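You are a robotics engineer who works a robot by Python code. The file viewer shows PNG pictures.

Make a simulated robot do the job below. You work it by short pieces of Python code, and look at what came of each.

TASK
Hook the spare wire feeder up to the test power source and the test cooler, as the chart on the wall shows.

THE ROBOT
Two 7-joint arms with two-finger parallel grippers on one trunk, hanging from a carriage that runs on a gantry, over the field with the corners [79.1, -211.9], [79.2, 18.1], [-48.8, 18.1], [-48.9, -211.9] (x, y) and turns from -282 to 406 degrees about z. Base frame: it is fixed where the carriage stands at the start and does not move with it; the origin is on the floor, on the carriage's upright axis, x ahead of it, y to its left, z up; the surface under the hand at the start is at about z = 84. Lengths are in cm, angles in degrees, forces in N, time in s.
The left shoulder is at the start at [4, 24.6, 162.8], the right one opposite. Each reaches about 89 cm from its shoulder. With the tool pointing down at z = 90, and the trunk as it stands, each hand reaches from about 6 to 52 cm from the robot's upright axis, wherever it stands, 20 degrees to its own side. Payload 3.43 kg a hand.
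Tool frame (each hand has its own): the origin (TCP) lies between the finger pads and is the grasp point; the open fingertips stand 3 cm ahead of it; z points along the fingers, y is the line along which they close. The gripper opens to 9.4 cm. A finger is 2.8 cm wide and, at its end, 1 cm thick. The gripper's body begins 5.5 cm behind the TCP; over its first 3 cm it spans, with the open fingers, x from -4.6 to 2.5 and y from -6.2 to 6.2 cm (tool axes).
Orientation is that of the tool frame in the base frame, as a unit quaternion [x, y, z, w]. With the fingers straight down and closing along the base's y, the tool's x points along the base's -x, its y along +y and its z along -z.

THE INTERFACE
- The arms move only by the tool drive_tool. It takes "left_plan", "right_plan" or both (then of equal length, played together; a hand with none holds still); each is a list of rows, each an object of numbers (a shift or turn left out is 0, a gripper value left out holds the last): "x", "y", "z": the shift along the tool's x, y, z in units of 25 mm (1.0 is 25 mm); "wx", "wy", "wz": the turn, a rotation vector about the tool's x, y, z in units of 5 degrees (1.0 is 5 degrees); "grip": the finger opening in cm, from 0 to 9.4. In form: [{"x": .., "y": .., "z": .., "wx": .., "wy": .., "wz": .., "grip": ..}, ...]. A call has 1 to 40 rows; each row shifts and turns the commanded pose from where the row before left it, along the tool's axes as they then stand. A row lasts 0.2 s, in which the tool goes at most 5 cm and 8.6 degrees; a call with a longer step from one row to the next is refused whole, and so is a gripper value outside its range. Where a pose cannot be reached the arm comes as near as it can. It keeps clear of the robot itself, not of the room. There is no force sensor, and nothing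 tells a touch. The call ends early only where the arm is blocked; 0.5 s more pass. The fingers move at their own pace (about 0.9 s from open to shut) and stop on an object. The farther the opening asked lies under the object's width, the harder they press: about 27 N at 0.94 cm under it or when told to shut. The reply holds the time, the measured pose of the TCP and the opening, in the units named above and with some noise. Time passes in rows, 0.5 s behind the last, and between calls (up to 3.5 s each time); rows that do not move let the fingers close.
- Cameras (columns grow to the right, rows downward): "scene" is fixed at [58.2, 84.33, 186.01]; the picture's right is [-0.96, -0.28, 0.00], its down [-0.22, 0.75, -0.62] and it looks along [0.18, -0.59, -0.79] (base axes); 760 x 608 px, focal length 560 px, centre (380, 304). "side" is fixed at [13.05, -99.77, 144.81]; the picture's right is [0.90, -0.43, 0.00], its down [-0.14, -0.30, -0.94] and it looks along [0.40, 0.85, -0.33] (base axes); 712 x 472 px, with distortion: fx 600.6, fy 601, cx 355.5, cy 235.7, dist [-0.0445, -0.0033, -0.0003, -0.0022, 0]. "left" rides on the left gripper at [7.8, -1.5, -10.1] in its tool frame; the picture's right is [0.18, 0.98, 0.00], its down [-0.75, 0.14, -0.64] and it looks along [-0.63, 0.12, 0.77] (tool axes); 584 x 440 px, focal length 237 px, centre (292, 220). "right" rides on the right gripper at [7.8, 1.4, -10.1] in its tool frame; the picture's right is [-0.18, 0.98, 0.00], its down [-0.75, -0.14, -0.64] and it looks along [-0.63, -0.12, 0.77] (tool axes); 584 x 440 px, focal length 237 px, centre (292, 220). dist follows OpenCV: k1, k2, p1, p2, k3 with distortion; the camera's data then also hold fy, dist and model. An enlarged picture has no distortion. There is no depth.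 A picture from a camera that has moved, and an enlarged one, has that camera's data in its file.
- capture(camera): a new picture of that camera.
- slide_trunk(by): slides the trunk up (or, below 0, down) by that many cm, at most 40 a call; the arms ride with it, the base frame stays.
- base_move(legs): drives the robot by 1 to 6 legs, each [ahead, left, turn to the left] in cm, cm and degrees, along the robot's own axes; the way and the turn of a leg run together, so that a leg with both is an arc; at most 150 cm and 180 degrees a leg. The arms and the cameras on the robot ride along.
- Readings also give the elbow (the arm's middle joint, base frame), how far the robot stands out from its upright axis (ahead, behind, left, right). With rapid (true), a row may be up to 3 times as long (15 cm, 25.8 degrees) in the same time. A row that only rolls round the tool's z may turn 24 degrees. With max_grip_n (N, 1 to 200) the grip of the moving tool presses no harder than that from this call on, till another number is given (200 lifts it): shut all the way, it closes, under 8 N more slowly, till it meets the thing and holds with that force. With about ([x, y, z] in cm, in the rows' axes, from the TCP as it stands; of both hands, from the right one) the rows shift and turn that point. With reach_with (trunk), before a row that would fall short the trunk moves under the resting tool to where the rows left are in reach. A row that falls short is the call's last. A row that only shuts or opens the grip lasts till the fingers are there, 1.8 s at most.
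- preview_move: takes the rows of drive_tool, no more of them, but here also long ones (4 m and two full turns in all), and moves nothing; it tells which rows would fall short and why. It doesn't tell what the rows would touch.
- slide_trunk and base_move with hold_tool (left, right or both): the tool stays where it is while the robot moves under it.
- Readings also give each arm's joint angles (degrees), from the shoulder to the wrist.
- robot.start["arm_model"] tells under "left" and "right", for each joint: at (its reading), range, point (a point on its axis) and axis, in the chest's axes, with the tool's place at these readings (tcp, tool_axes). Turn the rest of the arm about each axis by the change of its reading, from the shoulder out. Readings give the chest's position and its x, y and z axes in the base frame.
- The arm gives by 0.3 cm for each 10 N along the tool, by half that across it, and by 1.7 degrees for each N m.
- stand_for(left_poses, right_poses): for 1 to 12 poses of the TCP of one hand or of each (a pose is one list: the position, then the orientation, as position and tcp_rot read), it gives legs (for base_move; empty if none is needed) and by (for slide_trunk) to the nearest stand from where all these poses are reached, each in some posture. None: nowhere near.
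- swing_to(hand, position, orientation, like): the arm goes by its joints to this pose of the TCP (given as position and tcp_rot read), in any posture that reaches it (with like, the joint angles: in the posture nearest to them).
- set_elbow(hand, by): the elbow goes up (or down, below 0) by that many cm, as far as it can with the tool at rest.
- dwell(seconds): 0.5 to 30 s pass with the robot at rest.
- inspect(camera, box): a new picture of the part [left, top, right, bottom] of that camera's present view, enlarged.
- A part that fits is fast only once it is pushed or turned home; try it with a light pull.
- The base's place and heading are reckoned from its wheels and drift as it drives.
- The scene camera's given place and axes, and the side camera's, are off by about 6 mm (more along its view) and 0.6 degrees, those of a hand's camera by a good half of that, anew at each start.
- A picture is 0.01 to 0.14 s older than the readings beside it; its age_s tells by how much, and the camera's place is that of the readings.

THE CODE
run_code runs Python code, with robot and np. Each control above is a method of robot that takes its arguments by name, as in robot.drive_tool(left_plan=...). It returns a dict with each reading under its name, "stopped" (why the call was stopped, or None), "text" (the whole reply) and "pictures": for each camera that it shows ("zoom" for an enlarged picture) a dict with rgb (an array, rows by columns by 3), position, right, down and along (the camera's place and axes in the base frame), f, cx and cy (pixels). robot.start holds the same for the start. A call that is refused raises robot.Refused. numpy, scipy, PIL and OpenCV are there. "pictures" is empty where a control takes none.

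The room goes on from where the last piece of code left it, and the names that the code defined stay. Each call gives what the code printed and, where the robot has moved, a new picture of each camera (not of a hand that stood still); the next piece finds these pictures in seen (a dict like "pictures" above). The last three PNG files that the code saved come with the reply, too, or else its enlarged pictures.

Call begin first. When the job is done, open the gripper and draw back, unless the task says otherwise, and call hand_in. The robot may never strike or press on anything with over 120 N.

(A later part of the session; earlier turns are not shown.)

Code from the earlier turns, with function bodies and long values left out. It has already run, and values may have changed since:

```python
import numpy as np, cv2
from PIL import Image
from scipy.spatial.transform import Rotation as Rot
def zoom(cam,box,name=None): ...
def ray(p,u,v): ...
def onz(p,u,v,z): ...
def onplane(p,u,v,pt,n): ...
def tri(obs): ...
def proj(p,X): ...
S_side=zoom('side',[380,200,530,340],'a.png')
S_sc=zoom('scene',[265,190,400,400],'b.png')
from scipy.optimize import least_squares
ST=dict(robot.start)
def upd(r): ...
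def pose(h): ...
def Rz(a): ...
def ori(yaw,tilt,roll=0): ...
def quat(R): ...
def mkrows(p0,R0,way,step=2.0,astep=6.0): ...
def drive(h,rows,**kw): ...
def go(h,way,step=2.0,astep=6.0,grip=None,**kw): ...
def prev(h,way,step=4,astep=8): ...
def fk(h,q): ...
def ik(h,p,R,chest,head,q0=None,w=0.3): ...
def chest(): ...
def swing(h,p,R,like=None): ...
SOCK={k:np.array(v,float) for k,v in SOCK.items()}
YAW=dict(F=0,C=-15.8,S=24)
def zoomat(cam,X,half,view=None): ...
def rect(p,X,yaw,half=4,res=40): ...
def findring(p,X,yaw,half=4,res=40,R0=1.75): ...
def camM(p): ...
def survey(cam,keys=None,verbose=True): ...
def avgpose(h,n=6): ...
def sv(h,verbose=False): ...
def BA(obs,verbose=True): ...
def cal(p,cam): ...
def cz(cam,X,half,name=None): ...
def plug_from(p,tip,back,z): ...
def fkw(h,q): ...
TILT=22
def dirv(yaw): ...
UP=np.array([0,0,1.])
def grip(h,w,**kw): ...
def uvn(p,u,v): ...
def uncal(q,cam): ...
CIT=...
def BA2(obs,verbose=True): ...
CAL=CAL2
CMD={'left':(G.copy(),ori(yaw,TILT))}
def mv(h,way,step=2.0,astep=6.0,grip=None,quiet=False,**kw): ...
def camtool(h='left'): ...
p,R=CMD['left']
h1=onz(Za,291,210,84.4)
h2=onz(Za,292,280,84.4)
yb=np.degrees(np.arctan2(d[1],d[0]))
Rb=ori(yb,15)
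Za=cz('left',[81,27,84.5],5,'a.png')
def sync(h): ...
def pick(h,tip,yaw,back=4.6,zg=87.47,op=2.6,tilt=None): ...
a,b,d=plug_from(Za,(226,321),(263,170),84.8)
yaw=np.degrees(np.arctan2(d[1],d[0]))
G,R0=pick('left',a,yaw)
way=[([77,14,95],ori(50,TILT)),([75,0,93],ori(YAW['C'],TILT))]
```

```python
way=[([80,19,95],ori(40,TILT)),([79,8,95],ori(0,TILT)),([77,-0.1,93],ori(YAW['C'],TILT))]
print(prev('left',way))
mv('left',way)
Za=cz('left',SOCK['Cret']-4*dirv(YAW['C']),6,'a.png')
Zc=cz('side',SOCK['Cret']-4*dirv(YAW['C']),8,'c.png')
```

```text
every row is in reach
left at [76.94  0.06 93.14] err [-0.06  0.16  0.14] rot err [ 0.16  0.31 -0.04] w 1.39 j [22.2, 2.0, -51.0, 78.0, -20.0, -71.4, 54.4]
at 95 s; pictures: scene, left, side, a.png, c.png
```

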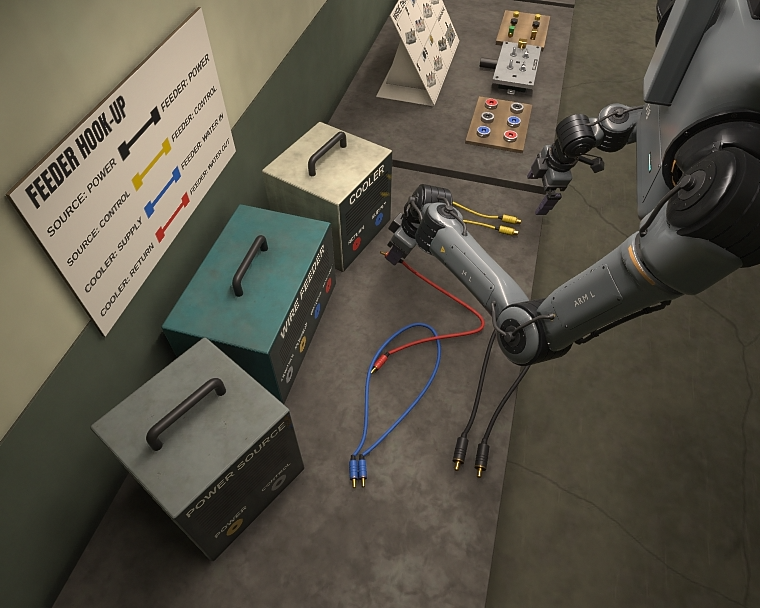

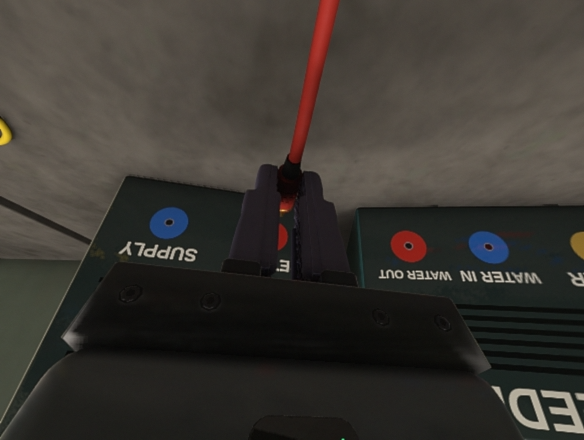

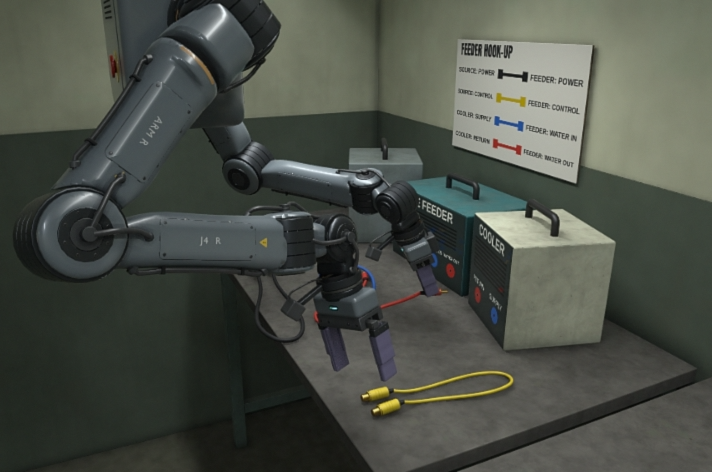

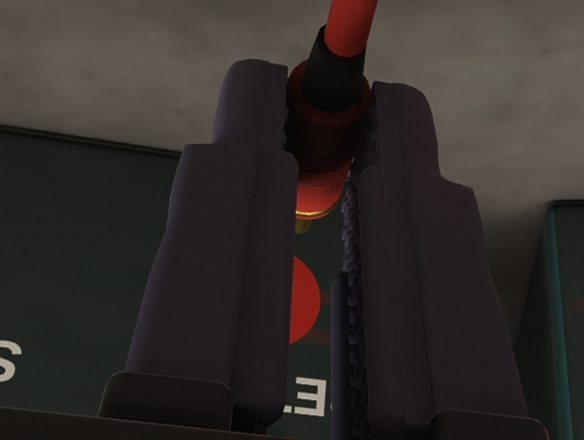

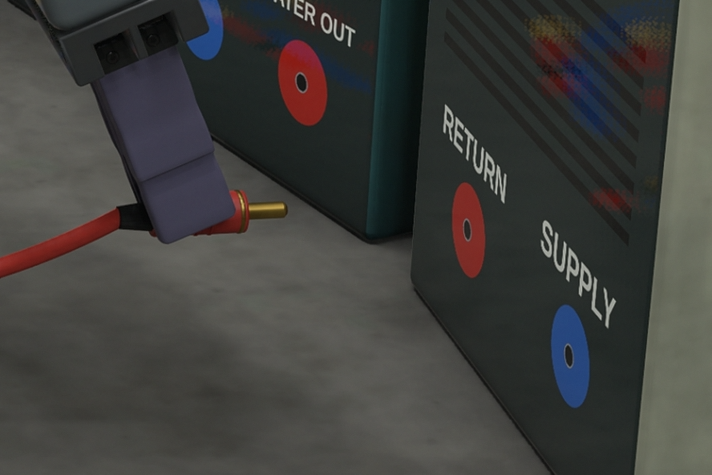

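```python
FIX={}
for cam in ('side','scene'):
    ob=[];view=robot.capture(camera=cam)['pictures'][cam]
    for k in SOCK:
        z=zoomat(cam,SOCK[k],4,view)
        # coarse: search wide
        Xc,rad,inl,el=findring(z,SOCK[k],YAW[k[0]],half=6)
        print(cam,k,Xc-SOCK[k],round(rad,2),round(inl,2),el)
        if inl>.75:
            d=camM(z).T@(Xc-z['position']);ob.append((k,d[:2]/d[2],z['position'],camM(z)))
    FIX[cam]=ob
def calfix(cam):
    def f(c):
        r=[]
        for k,uv,pos,M in FIX[cam]:
            d=Rot.from_rotvec(np.radians(c[3:])).as_matrix().T@(M.T@(SOCK[k]-pos)-c[:3]);r+=list((d[:2]/d[2]-uv)*d[2]/.06)
        return np.r_[r,c/[.6,.6,1,.6,.6,.6]]
    s=least_squares(f,np.zeros(6),loss='soft_l1');print(cam,s.x,s.fun[:-6]*.06);CAL[cam]=s.x
calfix('side');calfix('scene')
p,R=camtool()
Zc=cz('side',p+4*dirv(YAW['C'])-3*UP,3,'c.png');Zb=cz('scene',p+4*dirv(YAW['C'])-3*UP,3,'b.png');Za=cz('left',p+2*dirv(YAW['C'])-2.7*UP,2,'a.png')
```

```text
side Fctl [ 0.   -3.76 -1.9 ] 1.83 0.17 [ 0.08 -0.06]
side Fpow [ 0.   -4.38  3.02] 1.68 0.28 [-0.04 -0.08]
side Fin [ 0.   -0.53  0.31] 1.72 0.76 [ 0.01 -0.  ]
side Fout [ 0.   -0.38  0.28] 1.71 1.0 [-0.   -0.01]
side Cret [-0.09 -0.29  0.24] 1.71 1.0 [-0.   -0.01]
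side Csup [-0.07 -0.24  0.31] 1.71 0.99 [-0.   -0.01]
side Sctl [ 0.24  0.48 -4.27] 1.76 0.23 [ 0.02 -0.03]
side Spow [ 0.87  1.75 -0.33] 1.73 0.24 [ 0.07 -0.06]
scene Fctl [ 0.   -3.8   4.28] 1.75 0.26 [ 0.01 -0.  ]
scene Fpow [0.   3.85 4.36] 1.73 0.24 [0.03 0.05]
scene Fin [ 0.   -4.16  1.2 ] 1.73 0.29 [0.13 0.05]
scene Fout [ 0.  -1.8  2.7] 1.67 0.26 [0.05 0.08]
scene Cret [0.88 2.91 4.76] 1.59 0.72 [-0.   -0.03]
scene Csup [1.08 3.59 4.33] 1.79 0.18 [ 0.09 -0.02]
scene Sctl [0.23 0.46 4.54] 1.59 0.31 [-0.03  0.13]
scene Spow [-0.19 -0.37  4.31] 1.65 0.64 [-0.03 -0.09]
side [ 0.09  0.09 -0.69 -0.02 -0.17 -0.14] [-0.02 -0.    0.    0.01  0.04 -0.03 -0.01  0.03]
scene [0. 0. 0. 0. 0. 0.] []
at 95 s; pictures: c.png, b.png, a.png
```

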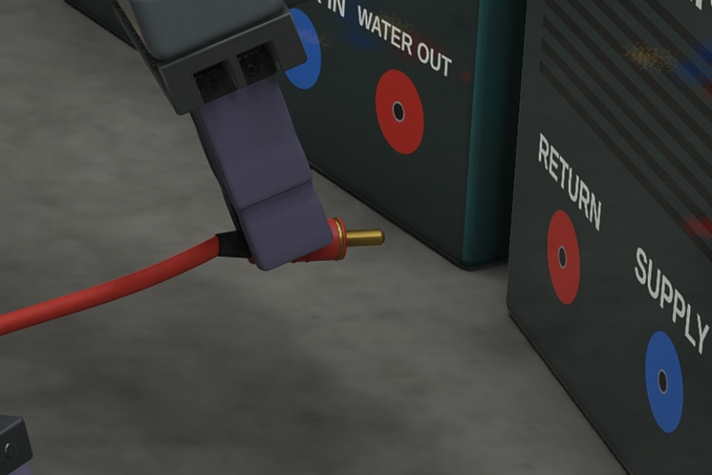

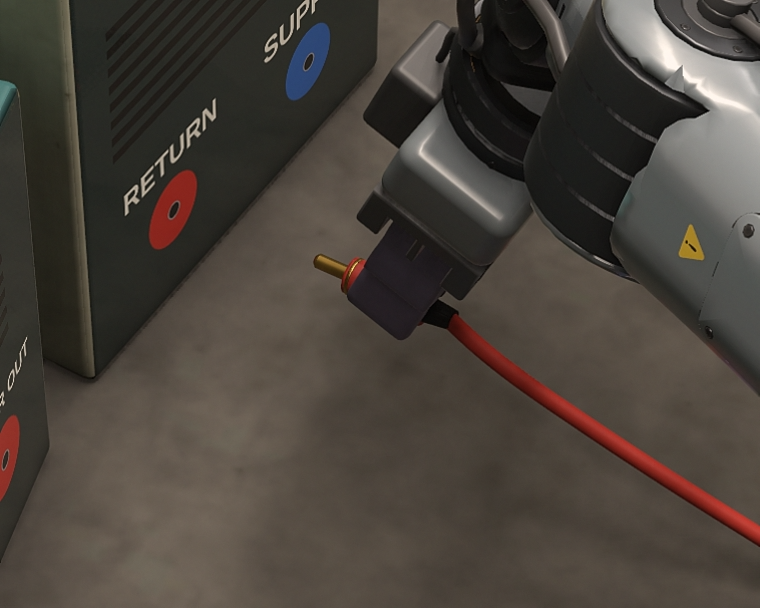

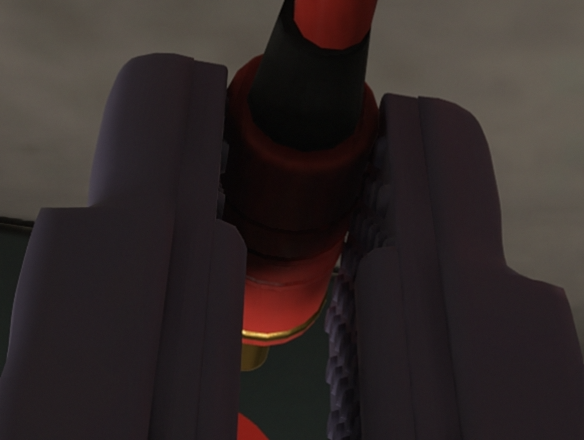

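```python
FIX['scene']=[(k,uvn(S_sc,*uv),S_sc['position'],camM(S_sc)) for k,uv in dict(Fctl=(255,534),Fpow=(294,447),Fin=(336,350),Fout=(368,277),Cret=(450,156),Csup=(514,85)).items()]
calfix('scene')
def ringobs(cam,z,k):
    zc=cal(z,cam);Xc,rad,inl,el=findring(zc,SOCK[k],YAW[k[0]],half=4.5)
    print(cam,k,Xc-SOCK[k],round(rad,2),round(inl,2),el)
    if inl>.75:
        d=camM(zc).T@(Xc-zc['position']);return (k,d[:2]/d[2],z['position'],camM(z))
for it in range(2):
    ob=[ringobs('scene',zoomat('scene',SOCK[k],4),k) for k in SOCK];FIX['scene']=[o for o in ob if o];calfix('scene')
FIX['side']+=[(k,uvn(S_side,*uv),S_side['position'],camM(S_side)) for k,uv in dict(Fctl=(173,135),Fpow=(220,164)).items()];calfix('side')
```

```text
scene [ 0.16  0.25 -0.77 -0.57  0.76  0.25] [-0.01  0.02 -0.04 -0.01  0.04  0.03  0.05 -0.08 -0.13  0.01  0.02  0.01]
scene Fctl [ 0.   -0.09 -0.09] 1.72 0.97 [-0.01 -0.  ]
scene Fpow [ 0.   -0.06 -0.02] 1.71 0.94 [-0.01  0.  ]
scene Fin [0.   0.09 0.14] 1.72 0.91 [-0.    0.01]
scene Fout [0.   0.03 0.04] 1.71 0.89 [-0.01  0.  ]
scene Cret [-0.05 -0.16 -0.11] 1.7 1.0 [-0.02 -0.  ]
scene Csup [-0.01 -0.04  0.04] 1.7 1.0 [-0.01 -0.  ]
scene Sctl [-0.05 -0.09 -0.13] 1.7 1.0 [-0.02 -0.06]
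scene Spow [-0.22 -0.44 -0.58] 1.72 1.0 [-0.01 -0.06]
scene [ 0.3  -0.26 -1.21 -0.82  0.7   0.3 ] [ 0.03 -0.    0.04  0.01  0.08  0.    0.04 -0.02 -0.09 -0.   -0.03  0.01  0.   -0.07 -0.35  0.06]
scene Fctl [0.   0.05 0.08] 1.72 0.97 [-0. -0.]
scene Fpow [0.   0.07 0.12] 1.72 0.96 [-0.01  0.  ]
scene Fin [0.   0.19 0.24] 1.72 0.93 [-0.    0.01]
scene Fout [0.   0.11 0.1 ] 1.71 0.9 [-0.01  0.  ]
scene Cret [-0.04 -0.15 -0.14] 1.71 1.0 [-0.02 -0.  ]
scene Csup [-0.02 -0.06 -0.04] 1.71 1.0 [-0.01 -0.  ]
scene Sctl [ 0.01  0.03 -0.15] 1.72 1.0 [-0.02 -0.06]
scene Spow [-0.13 -0.27 -0.56] 1.73 1.0 [-0.02 -0.06]
scene [ 0.3  -0.26 -1.21 -0.82  0.7   0.3 ] [ 0.03 -0.    0.04  0.01  0.08  0.    0.04 -0.01 -0.09 -0.   -0.03  0.01  0.   -0.07 -0.35  0.06]
side [-0.01  0.06 -0.34 -0.06 -0.11 -0.2 ] [-0.06 -0.04 -0.02 -0.01  0.04 -0.03  0.    0.05  0.02  0.    0.01  0.04]
at 95 s; pictures: 350_zoom.png, 352_zoom.png, 354_zoom.png
```

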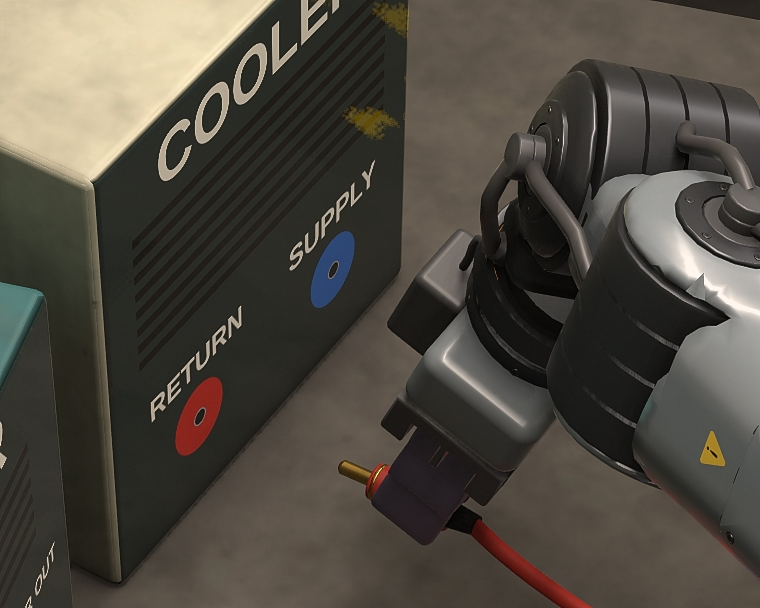

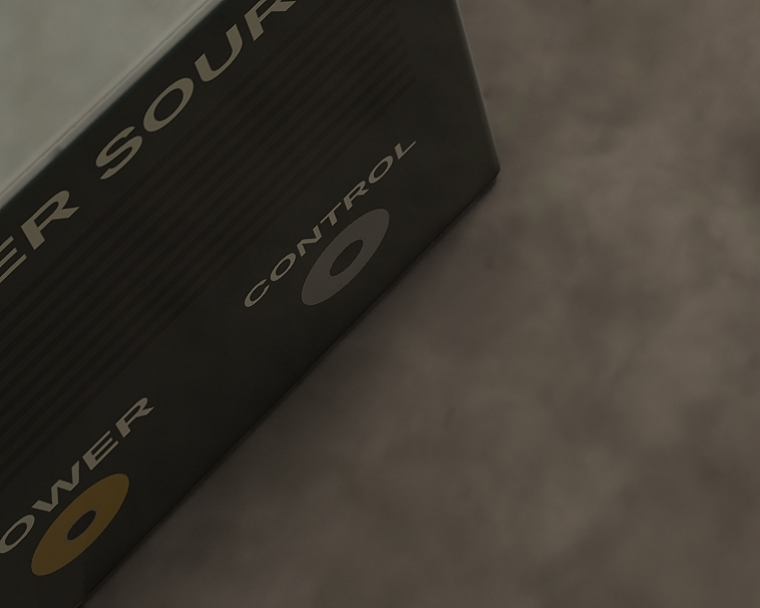

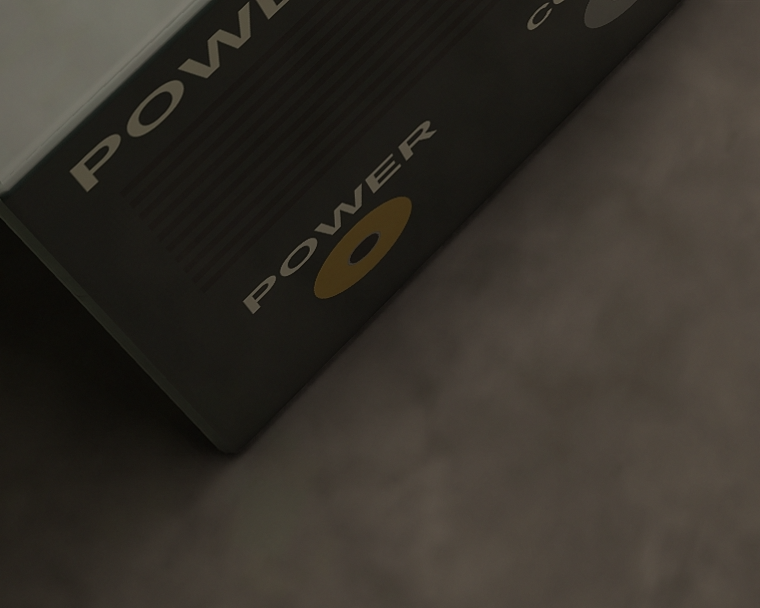

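```python
def crop(p,X,w=240,k=3,marks=()):
    u,v=proj(p,X);H=w*3//4
    M=np.array([[k,0,k*(w/2-u)],[0,k,k*(H/2-v)]],float)
    im=cv2.warpAffine(p['rgb'],M,(w*k,H*k),flags=cv2.INTER_CUBIC)
    q=dict(p);q['rgb']=im;q['f']=p['f']*k;q['cx']=k*p['cx']+M[0,2];q['cy']=k*p['cy']+M[1,2]
    return q
def draw(q,marks=(),name=None,gain=1):
    im=np.clip(q['rgb'].astype(float)*gain,0,255).astype(np.uint8).copy()
    for X in marks:
        u,v=proj(q,X);cv2.drawMarker(im,(int(round(u)),int(round(v))),(0,255,0),cv2.MARKER_CROSS,9,1)
    if name: Image.fromarray(im).save(name)
    return im
p,R=camtool();C=p+2*dirv(YAW['C'])-2.6*UP
Qs=crop(cz('side',C,3),C);Qc=crop(cz('scene',C,3),C)
tip=p+4.6*dirv(YAW['C'])-2.6*UP
draw(Qs,[tip,tip-1.5*dirv(YAW['C']),tip-6.1*dirv(YAW['C'])],'a.png');draw(Qc,[tip,tip-1.5*dirv(YAW['C']),tip-6.1*dirv(YAW['C'])],'b.png');print(p,tip)
```

```text
[76.91  0.01 93.31] [81.31 -1.32 90.71]
at 95 s; pictures: a.png, b.png
```

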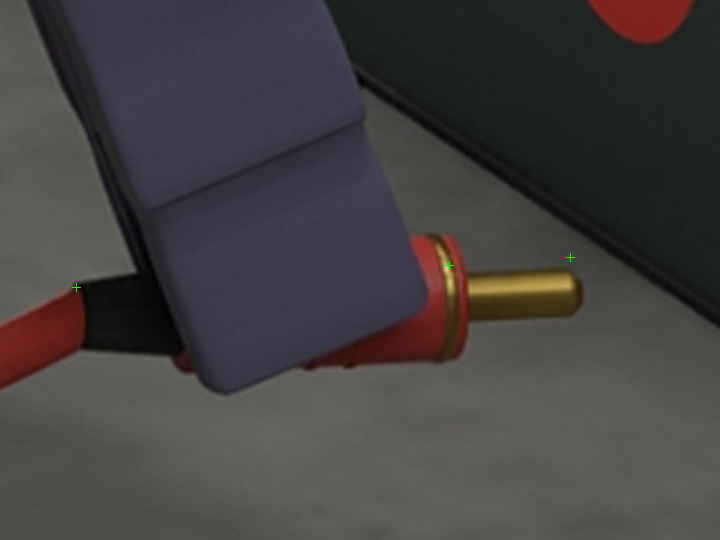

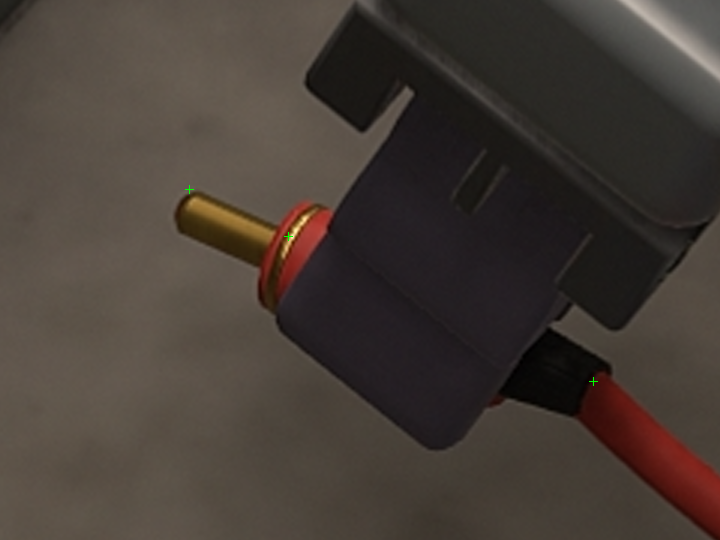

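```python
T,e=tri([(Qs,581,292),(Qc,181,208)]);B,e2=tri([(Qs,83,318),(Qc,596,394)])
Y=Rz(-YAW['C'])
print(T,e,B,e2,'tip rel',Y@(T-p),'boot rel',Y@(B-p))
d=Y@(T-B);print('yaw err',np.degrees(np.arctan2(d[1],d[0])),'pitch',np.degrees(np.arctan2(d[2],d[0])))
print('tool rot err',np.degrees(Rot.from_matrix(R@CMD['left'][1].T).as_rotvec()),p-CMD['left'][0])
TIP=R.T@(T-p);print(TIP)
def tipto(h,X,R,**kw): return mv(h,[(np.array(X)-R@TIP,R)],**kw)
sync('left');k='Cret';n=dirv(YAW['C']);Rk=ori(YAW['C'],TILT)
tipto('left',SOCK[k]-0.7*n,Rk,step=1)
def look(k,h='left',cams=('side','scene'),w=160,kk=4,gain=1):
    p,R=camtool(h);T=p+R@TIP;n=dirv(YAW[k[0]]);print('tip rel socket',Rz(-YAW[k[0]])@(T-SOCK[k]))
    Q=[]
    for cam,nm in zip(cams,('a.png','b.png','c.png')):
        C=SOCK[k]-1*n;q=crop(cz(cam,C,3),C,w,kk) if cam in('side','scene') else cz(cam,C,2.5);draw(q,[],nm,gain);Q.append(q);print(cam,'pred tip',proj(q,T),'pred sock',proj(q,SOCK[k]))
    return Q
Q=look(k,cams=('side','scene','left'))
```

```text
[81.45 -1.39 90.25] [0.01 0.01] [75.48  0.3  90.34] [0.03 0.03] tip rel [ 4.75 -0.02 -3.06] boot rel [-1.45 -0.13 -2.96]
yaw err 0.9636983549135952 pitch -0.8916313254150915
tool rot err [0.17 0.18 0.11] [-0.09  0.11  0.31]
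[-3.28 -0.04  4.6 ]
left at [82.82 -1.86 91.95] err [ 0.04 -0.07 -0.15] rot err [-0.07 -0.02 -0.31] w 1.39 j [31.0, -4.4, -50.5, 60.0, -20.1, -63.1, 53.0]
tip rel socket [-0.7  -0.09 -0.07]
side pred tip [354.54 249.3 ] pred sock [426.58 233.41]
scene pred tip [300.24 227.49] pred sock [236.64 200.07]
left pred tip [258.11 252.89] pred sock [257.7  284.04]
at 97 s; pictures: scene, left, side, a.png, b.png, c.png
```

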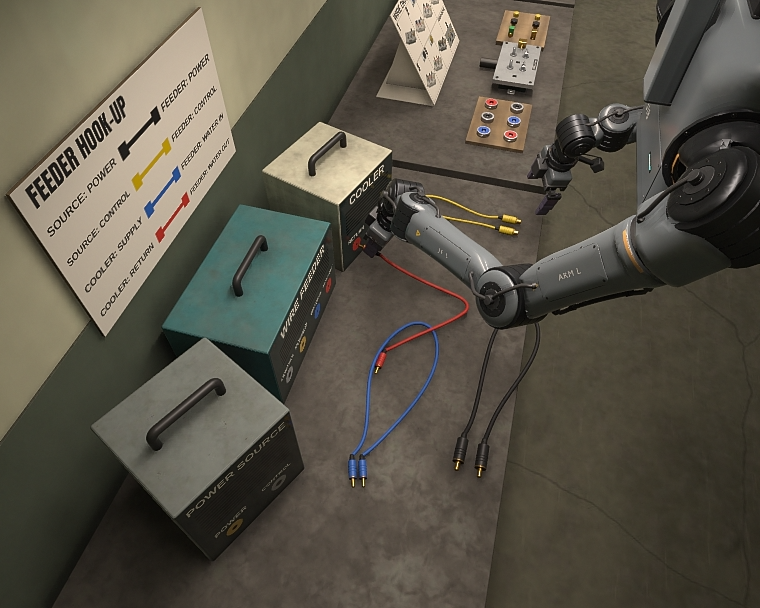

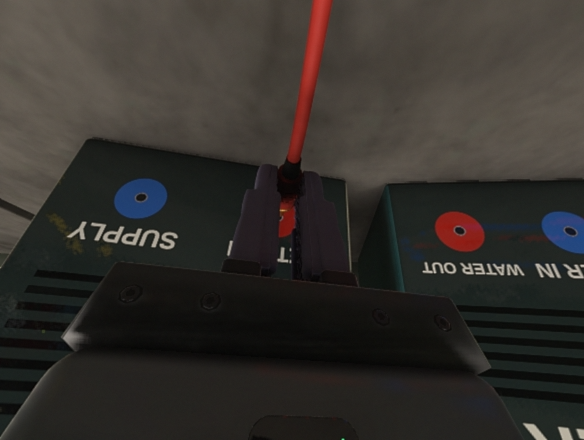

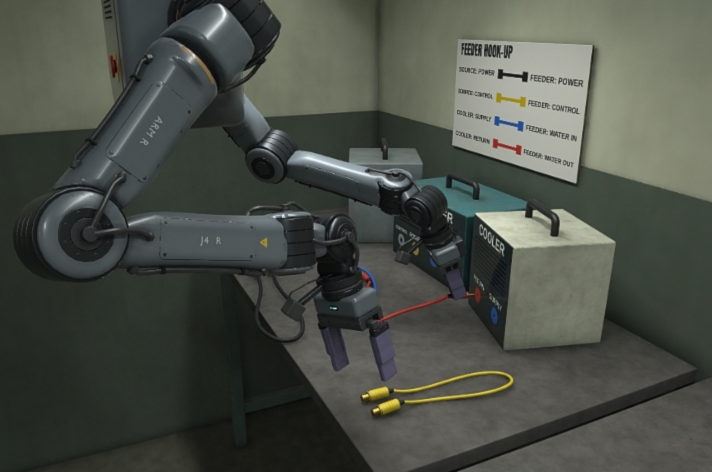

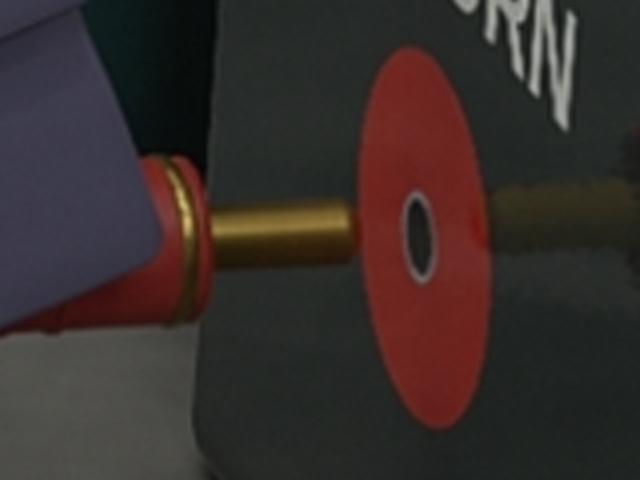

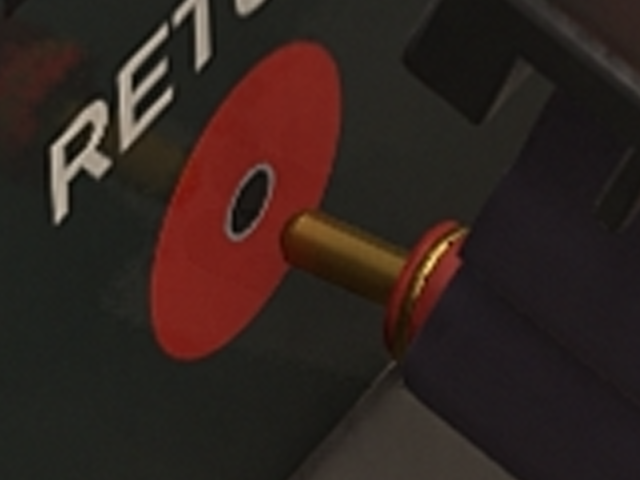

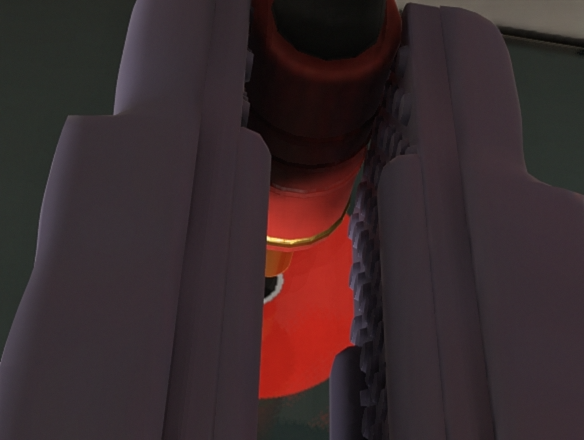

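```python
def offs(k,Q,tips,socks):
    T,e=tri([(q,*u) for q,u in zip(Q,tips)]);S,e2=tri([(q,*u) for q,u in zip(Q,socks)])
    o=Rz(-YAW[k[0]])@(T-S);print('tip-socket (along,left,up)',o,e,e2,'sock vs model',S-SOCK[k]);return o
def nudge(k,d,h='left',step=.5,**kw):
    p,R=CMD[h];mv(h,[(p+Rz(YAW[k[0]])@np.array(d,float),R)],step=step,quiet=True,**kw)
    p2,R2=camtool(h);print('tip rel model',Rz(-YAW[k[0]])@(p2+R2@TIP-SOCK[k]),'cmd',Rz(-YAW[k[0]])@(CMD[h][0]+R@TIP-SOCK[k]),'rot',np.degrees(Rot.from_matrix(R2@R.T).as_rotvec()),'w',ST[h+'_width'])
o=offs(k,Q,[(356,231),(290,235)],[(419,237),(250,202)])
nudge(k,[-o[0]-0.2,-o[1],-o[2]])
Q=look(k,cams=('side','scene','left'))
```

```text
tip-socket (along,left,up) [-0.56  0.15  0.01] [0.04 0.04] [0.01 0.01] sock vs model [-0.12 -0.03 -0.  ]
tip rel model [-0.33 -0.21 -0.12] cmd [-0.34 -0.15 -0.01] rot [-0.14 -0.16 -0.23] w 1.39
tip rel socket [-0.33 -0.21 -0.12]
side pred tip [397.81 257.12] pred sock [426.58 233.41]
scene pred tip [276.61 208.51] pred sock [236.64 200.07]
left pred tip [246.21 264.59] pred sock [258.2  287.04]
at 97 s; pictures: scene, side, a.png, b.png, c.png
```

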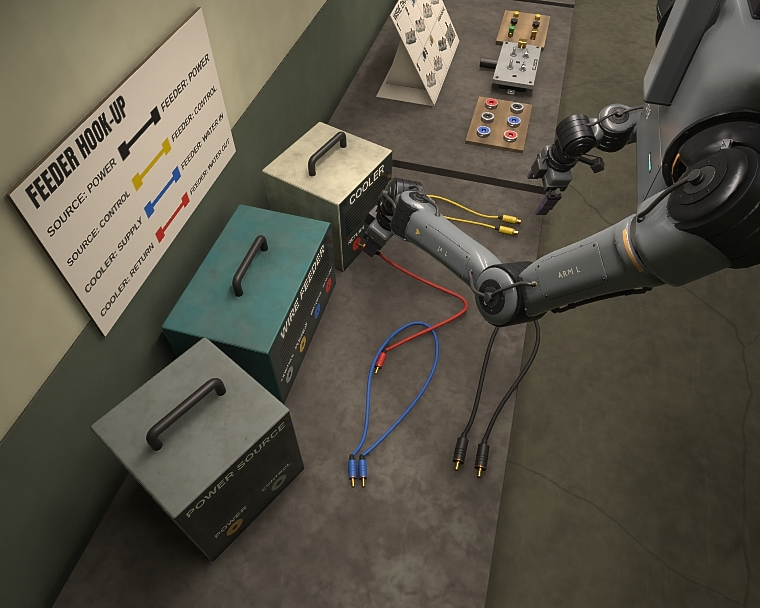

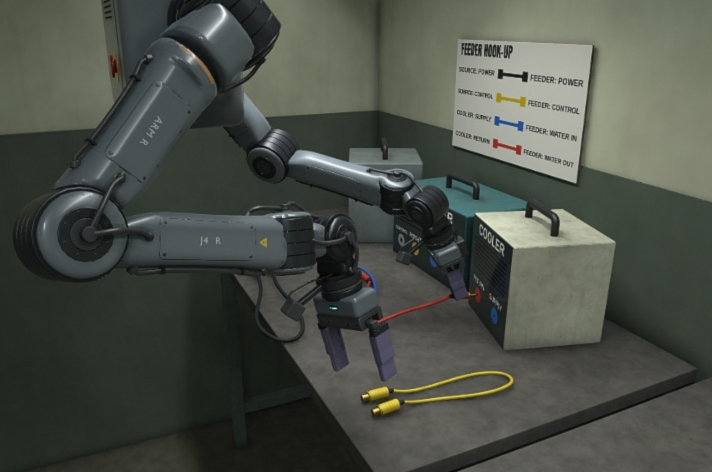

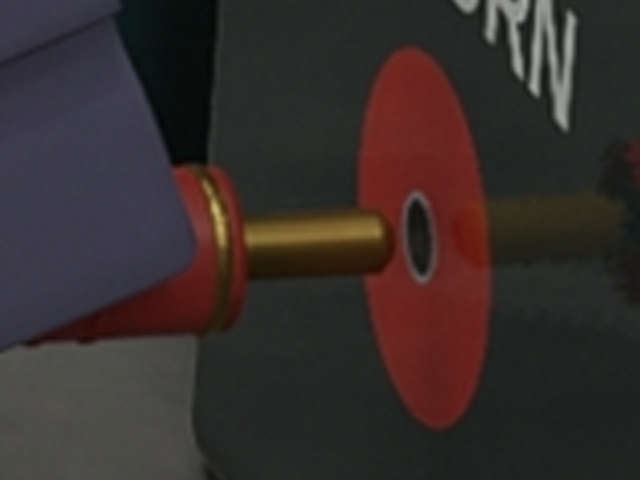

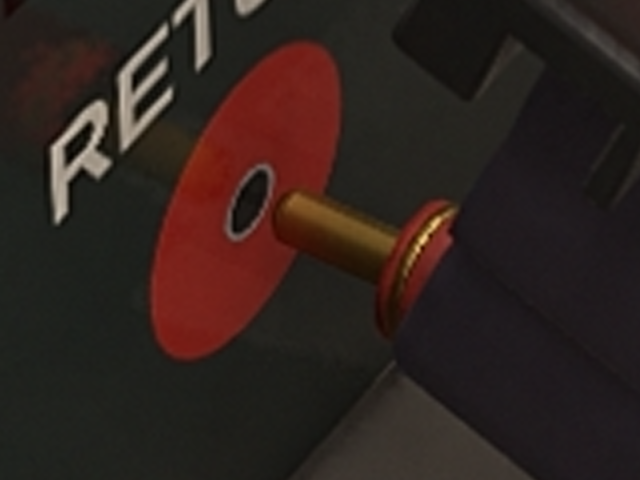

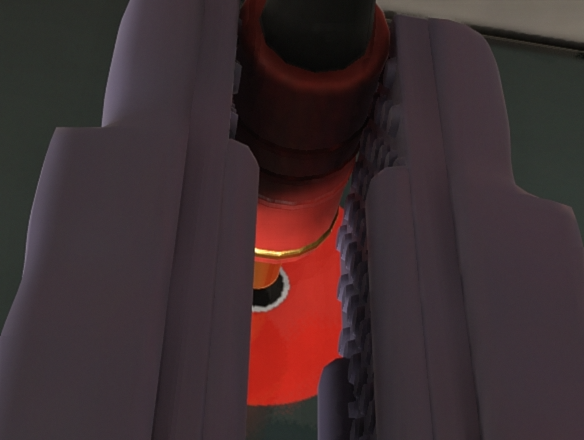

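```python
o=offs(k,Q,[(393,241),(281,216)],[(419,237),(250,202)])
nudge(k,[0,-o[1],-o[2]])
nudge(k,[0.8,0,0],step=.25)
Q=look(k,cams=('side','scene','left'))
```

```text
tip-socket (along,left,up) [-0.3  -0.05 -0.02] [0.06 0.06] [0.01 0.01] sock vs model [-0.12 -0.03 -0.  ]
tip rel model [-0.36 -0.26 -0.3 ] cmd [-0.34 -0.1   0.01] rot [-0.14 -0.04 -0.25] w 1.39
tip rel model [ 0.38 -0.11 -0.13] cmd [ 0.46 -0.1   0.01] rot [ 0.01  0.03 -0.17] w 1.39
tip rel socket [ 0.38 -0.11 -0.13]
side pred tip [470.12 249.55] pred sock [426.58 233.41]
scene pred tip [211.54 187.58] pred sock [236.64 200.07]
left pred tip [246.38 294.34] pred sock [257.8 290.1]
at 99 s; pictures: scene, left, side, a.png, b.png, c.png
```

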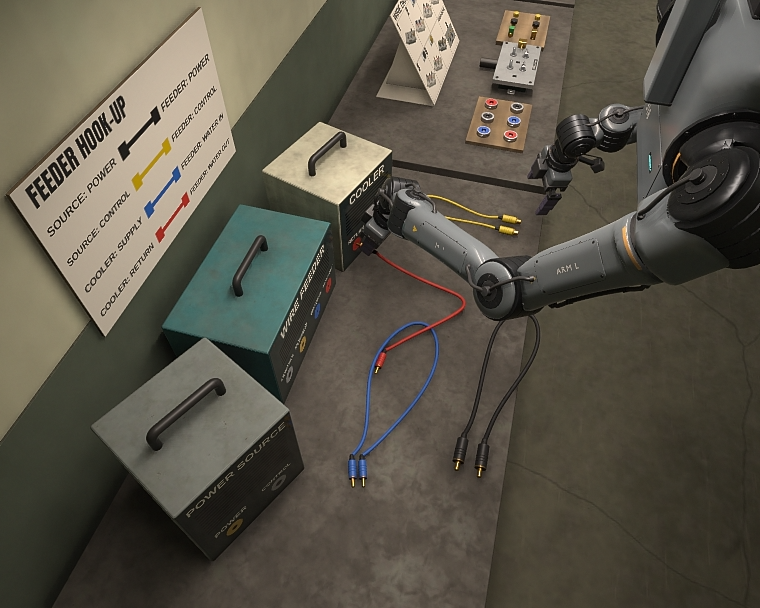

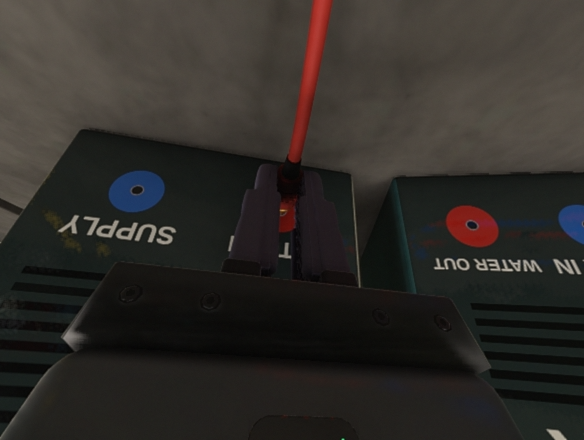

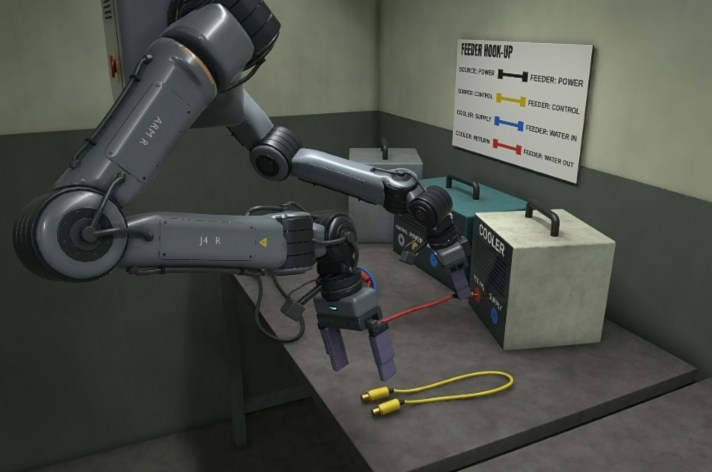

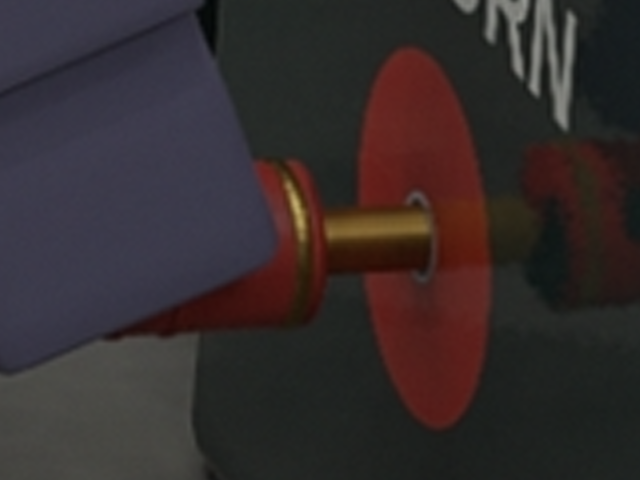

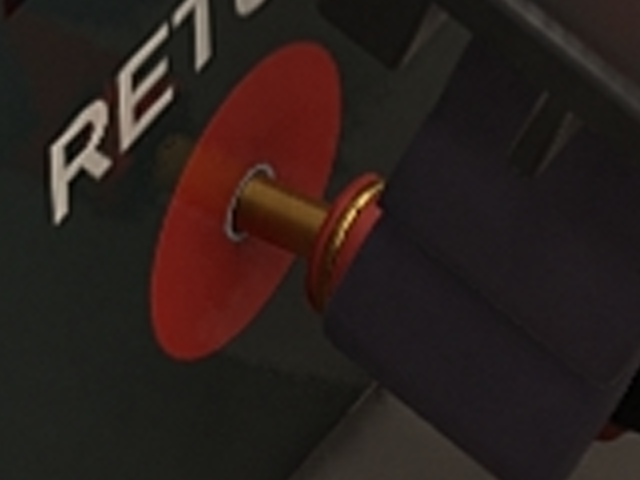

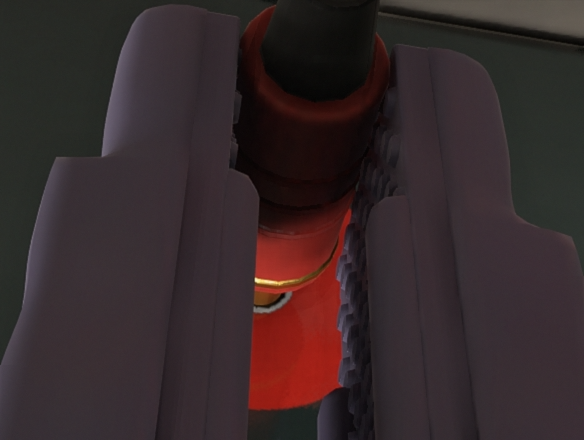

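```python
nudge(k,[0.6,0,0],step=.25)
nudge(k,[0.6,0,0],step=.2)
Q=look(k,cams=('side','scene','left'))
```

```text
tip rel model [ 0.84 -0.29 -0.23] cmd [ 1.06 -0.1   0.01] rot [ 0.1 -0.1 -0.1] w 1.39
tip rel model [ 0.93 -0.21 -0.32] cmd [ 1.66 -0.1   0.01] rot [ 0.39  0.53 -0.3 ] w 1.39
tip rel socket [ 0.93 -0.21 -0.32]
side pred tip [530.81 269.27] pred sock [426.58 233.41]
scene pred tip [172.   172.81] pred sock [236.64 200.07]
left pred tip [231.36 306.29] pred sock [255.33 293.44]
at 101 s; pictures: scene, left, side, a.png, b.png, c.png
```

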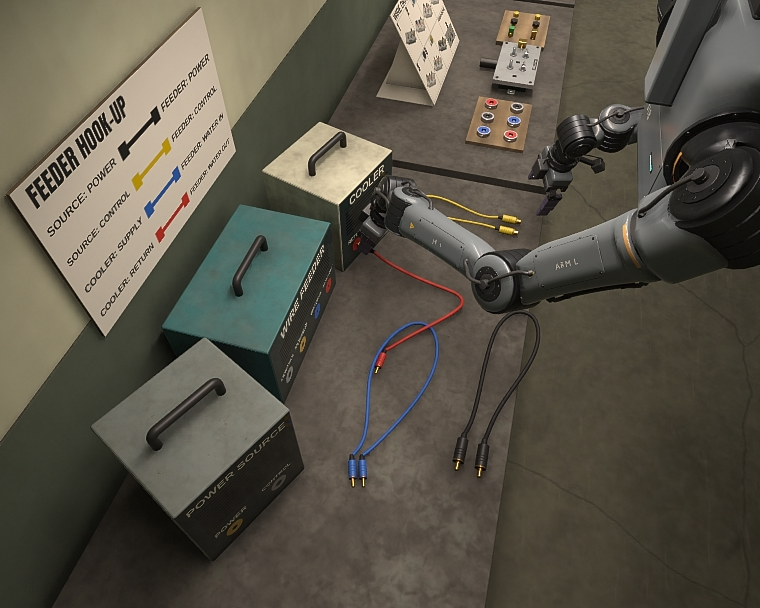

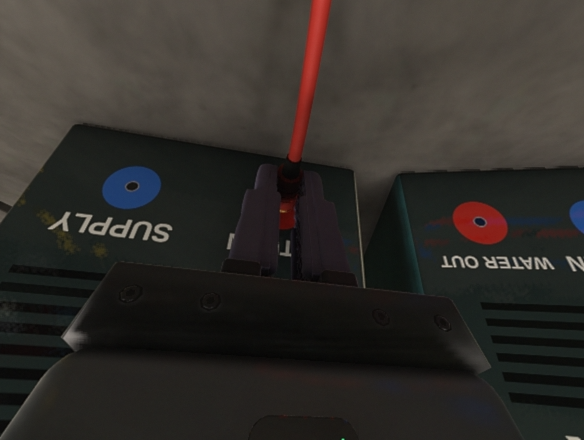

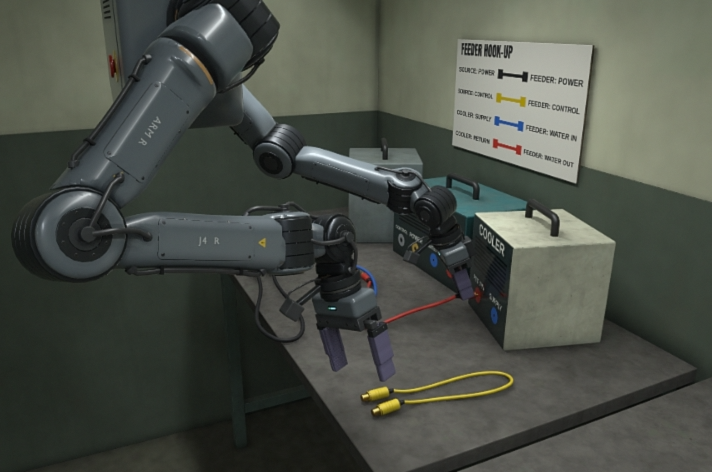

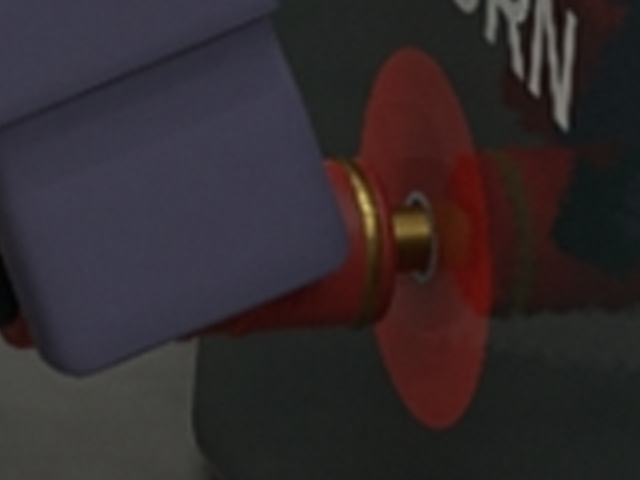

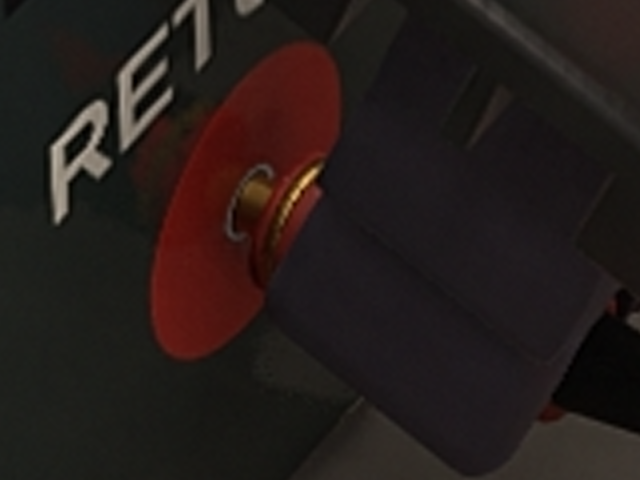

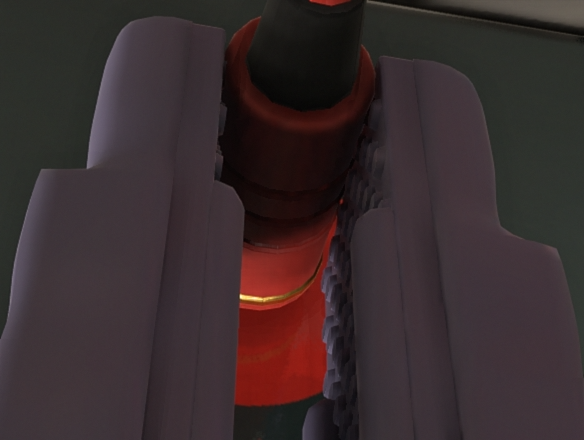

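```python
nudge(k,[0.25,0,0],step=.15)
nudge(k,[0.25,0,0],step=.15)
Q=look(k,cams=('side','scene','left'))
```

```text
tip rel model [ 1.22 -0.1  -0.41] cmd [ 1.91 -0.1   0.01] rot [ 0.56  0.85 -0.16] w 1.39
tip rel model [ 1.51 -0.2  -0.43] cmd [ 2.16 -0.1   0.01] rot [ 0.34  0.84 -0.2 ] w 1.39
tip rel socket [ 1.51 -0.2  -0.43]
side pred tip [590.87 276.43] pred sock [426.58 233.41]
scene pred tip [124.58 158.12] pred sock [236.64 200.07]
left pred tip [221.45 328.44] pred sock [251.62 298.02]
at 102 s; pictures: scene, left, side, a.png, b.png, c.png
```

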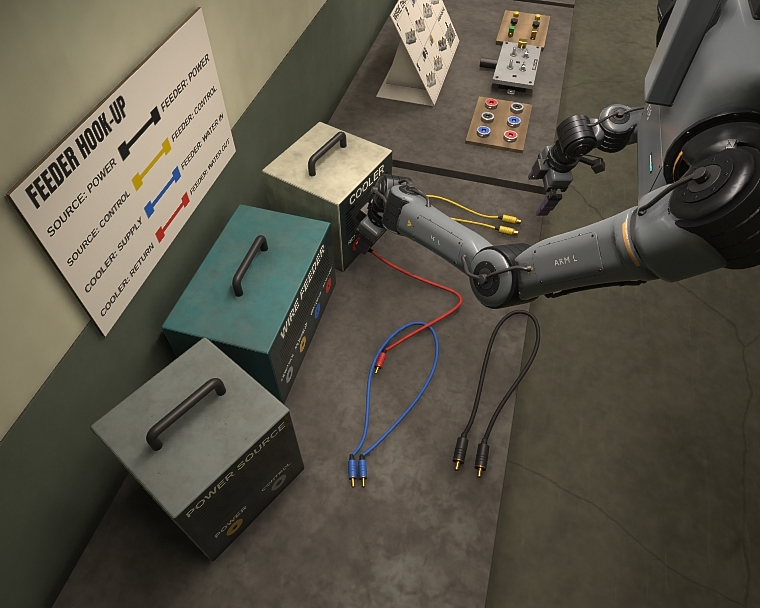

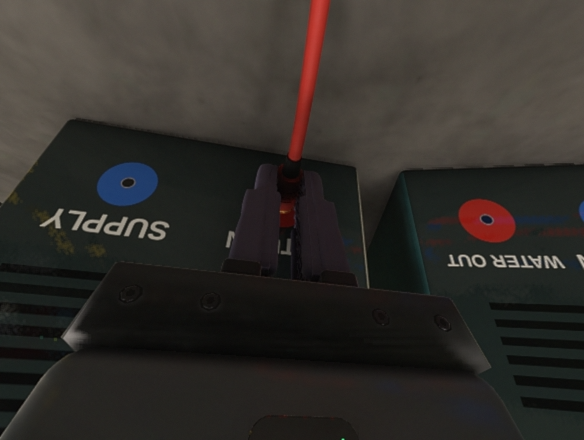

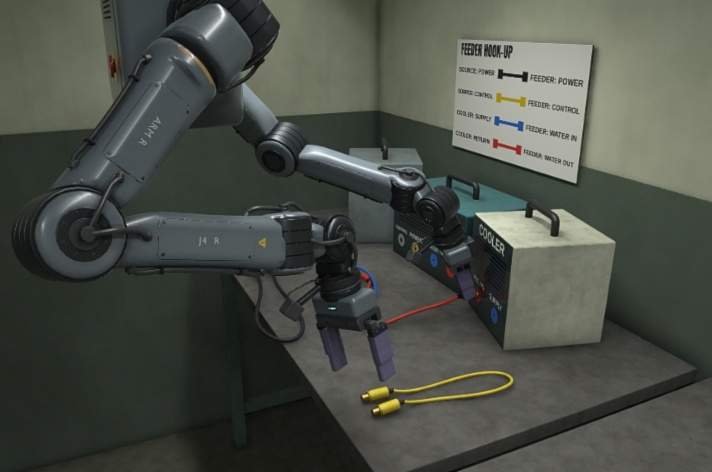

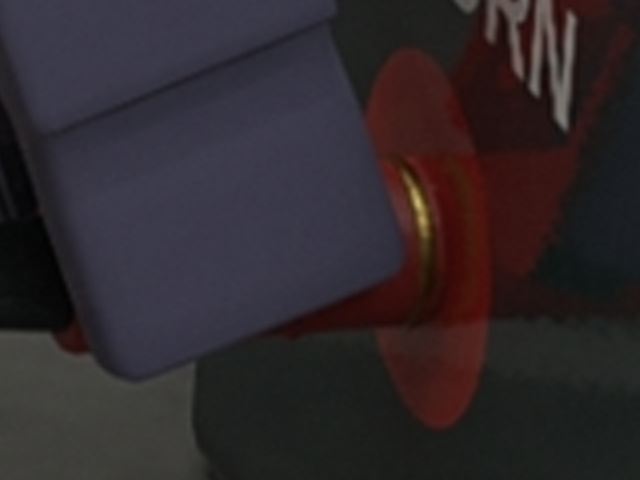

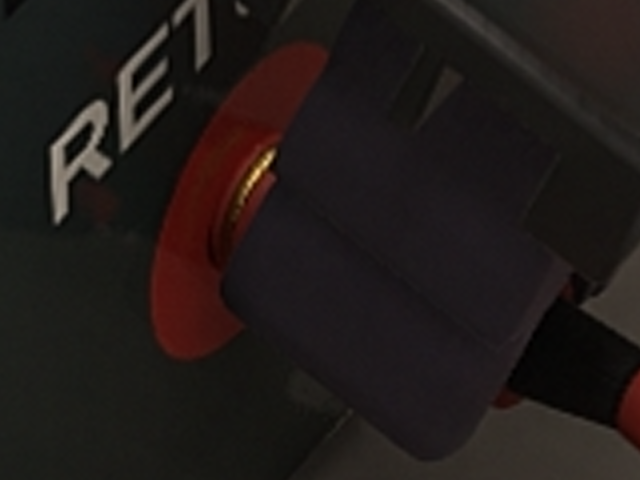

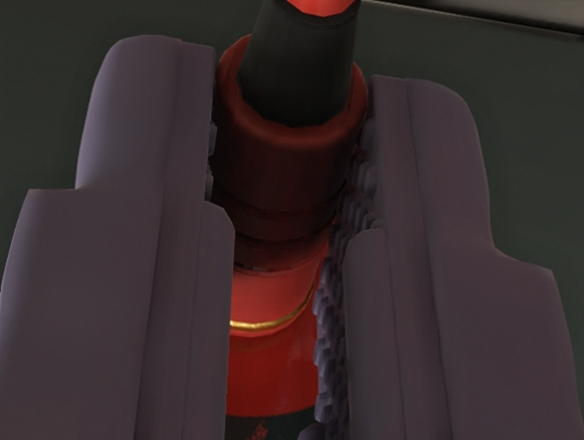

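```python
nudge(k,[0.15,0,0],step=.15)
Q1=crop(cz('side',SOCK[k]-dirv(YAW[k[0]]),3),SOCK[k]-dirv(YAW[k[0]]),160,4)
nudge(k,[-0.75,0,0],step=.25)
Q2=crop(cz('side',SOCK[k]-dirv(YAW[k[0]]),3),SOCK[k]-dirv(YAW[k[0]]),160,4)
nudge(k,[-0.25,0,0],step=.15)
Q3=crop(cz('side',SOCK[k]-dirv(YAW[k[0]]),3),SOCK[k]-dirv(YAW[k[0]]),160,4)
Image.fromarray(np.vstack([q['rgb'][120:360] for q in(Q1,Q2,Q3)])).save('a.png')
```

```text
tip rel model [ 1.52 -0.18 -0.41] cmd [ 2.31 -0.1   0.01] rot [ 0.59  0.94 -0.21] w 1.39
tip rel model [ 1.56 -0.1  -0.39] cmd [ 1.56 -0.1   0.01] rot [ 0.21  0.37 -0.02] w 1.39
tip rel model [ 1.45 -0.23 -0.23] cmd [ 1.31 -0.1   0.01] rot [ 0.12 -0.06 -0.09] w 1.39
at 104 s; pictures: scene, side, a.png
```

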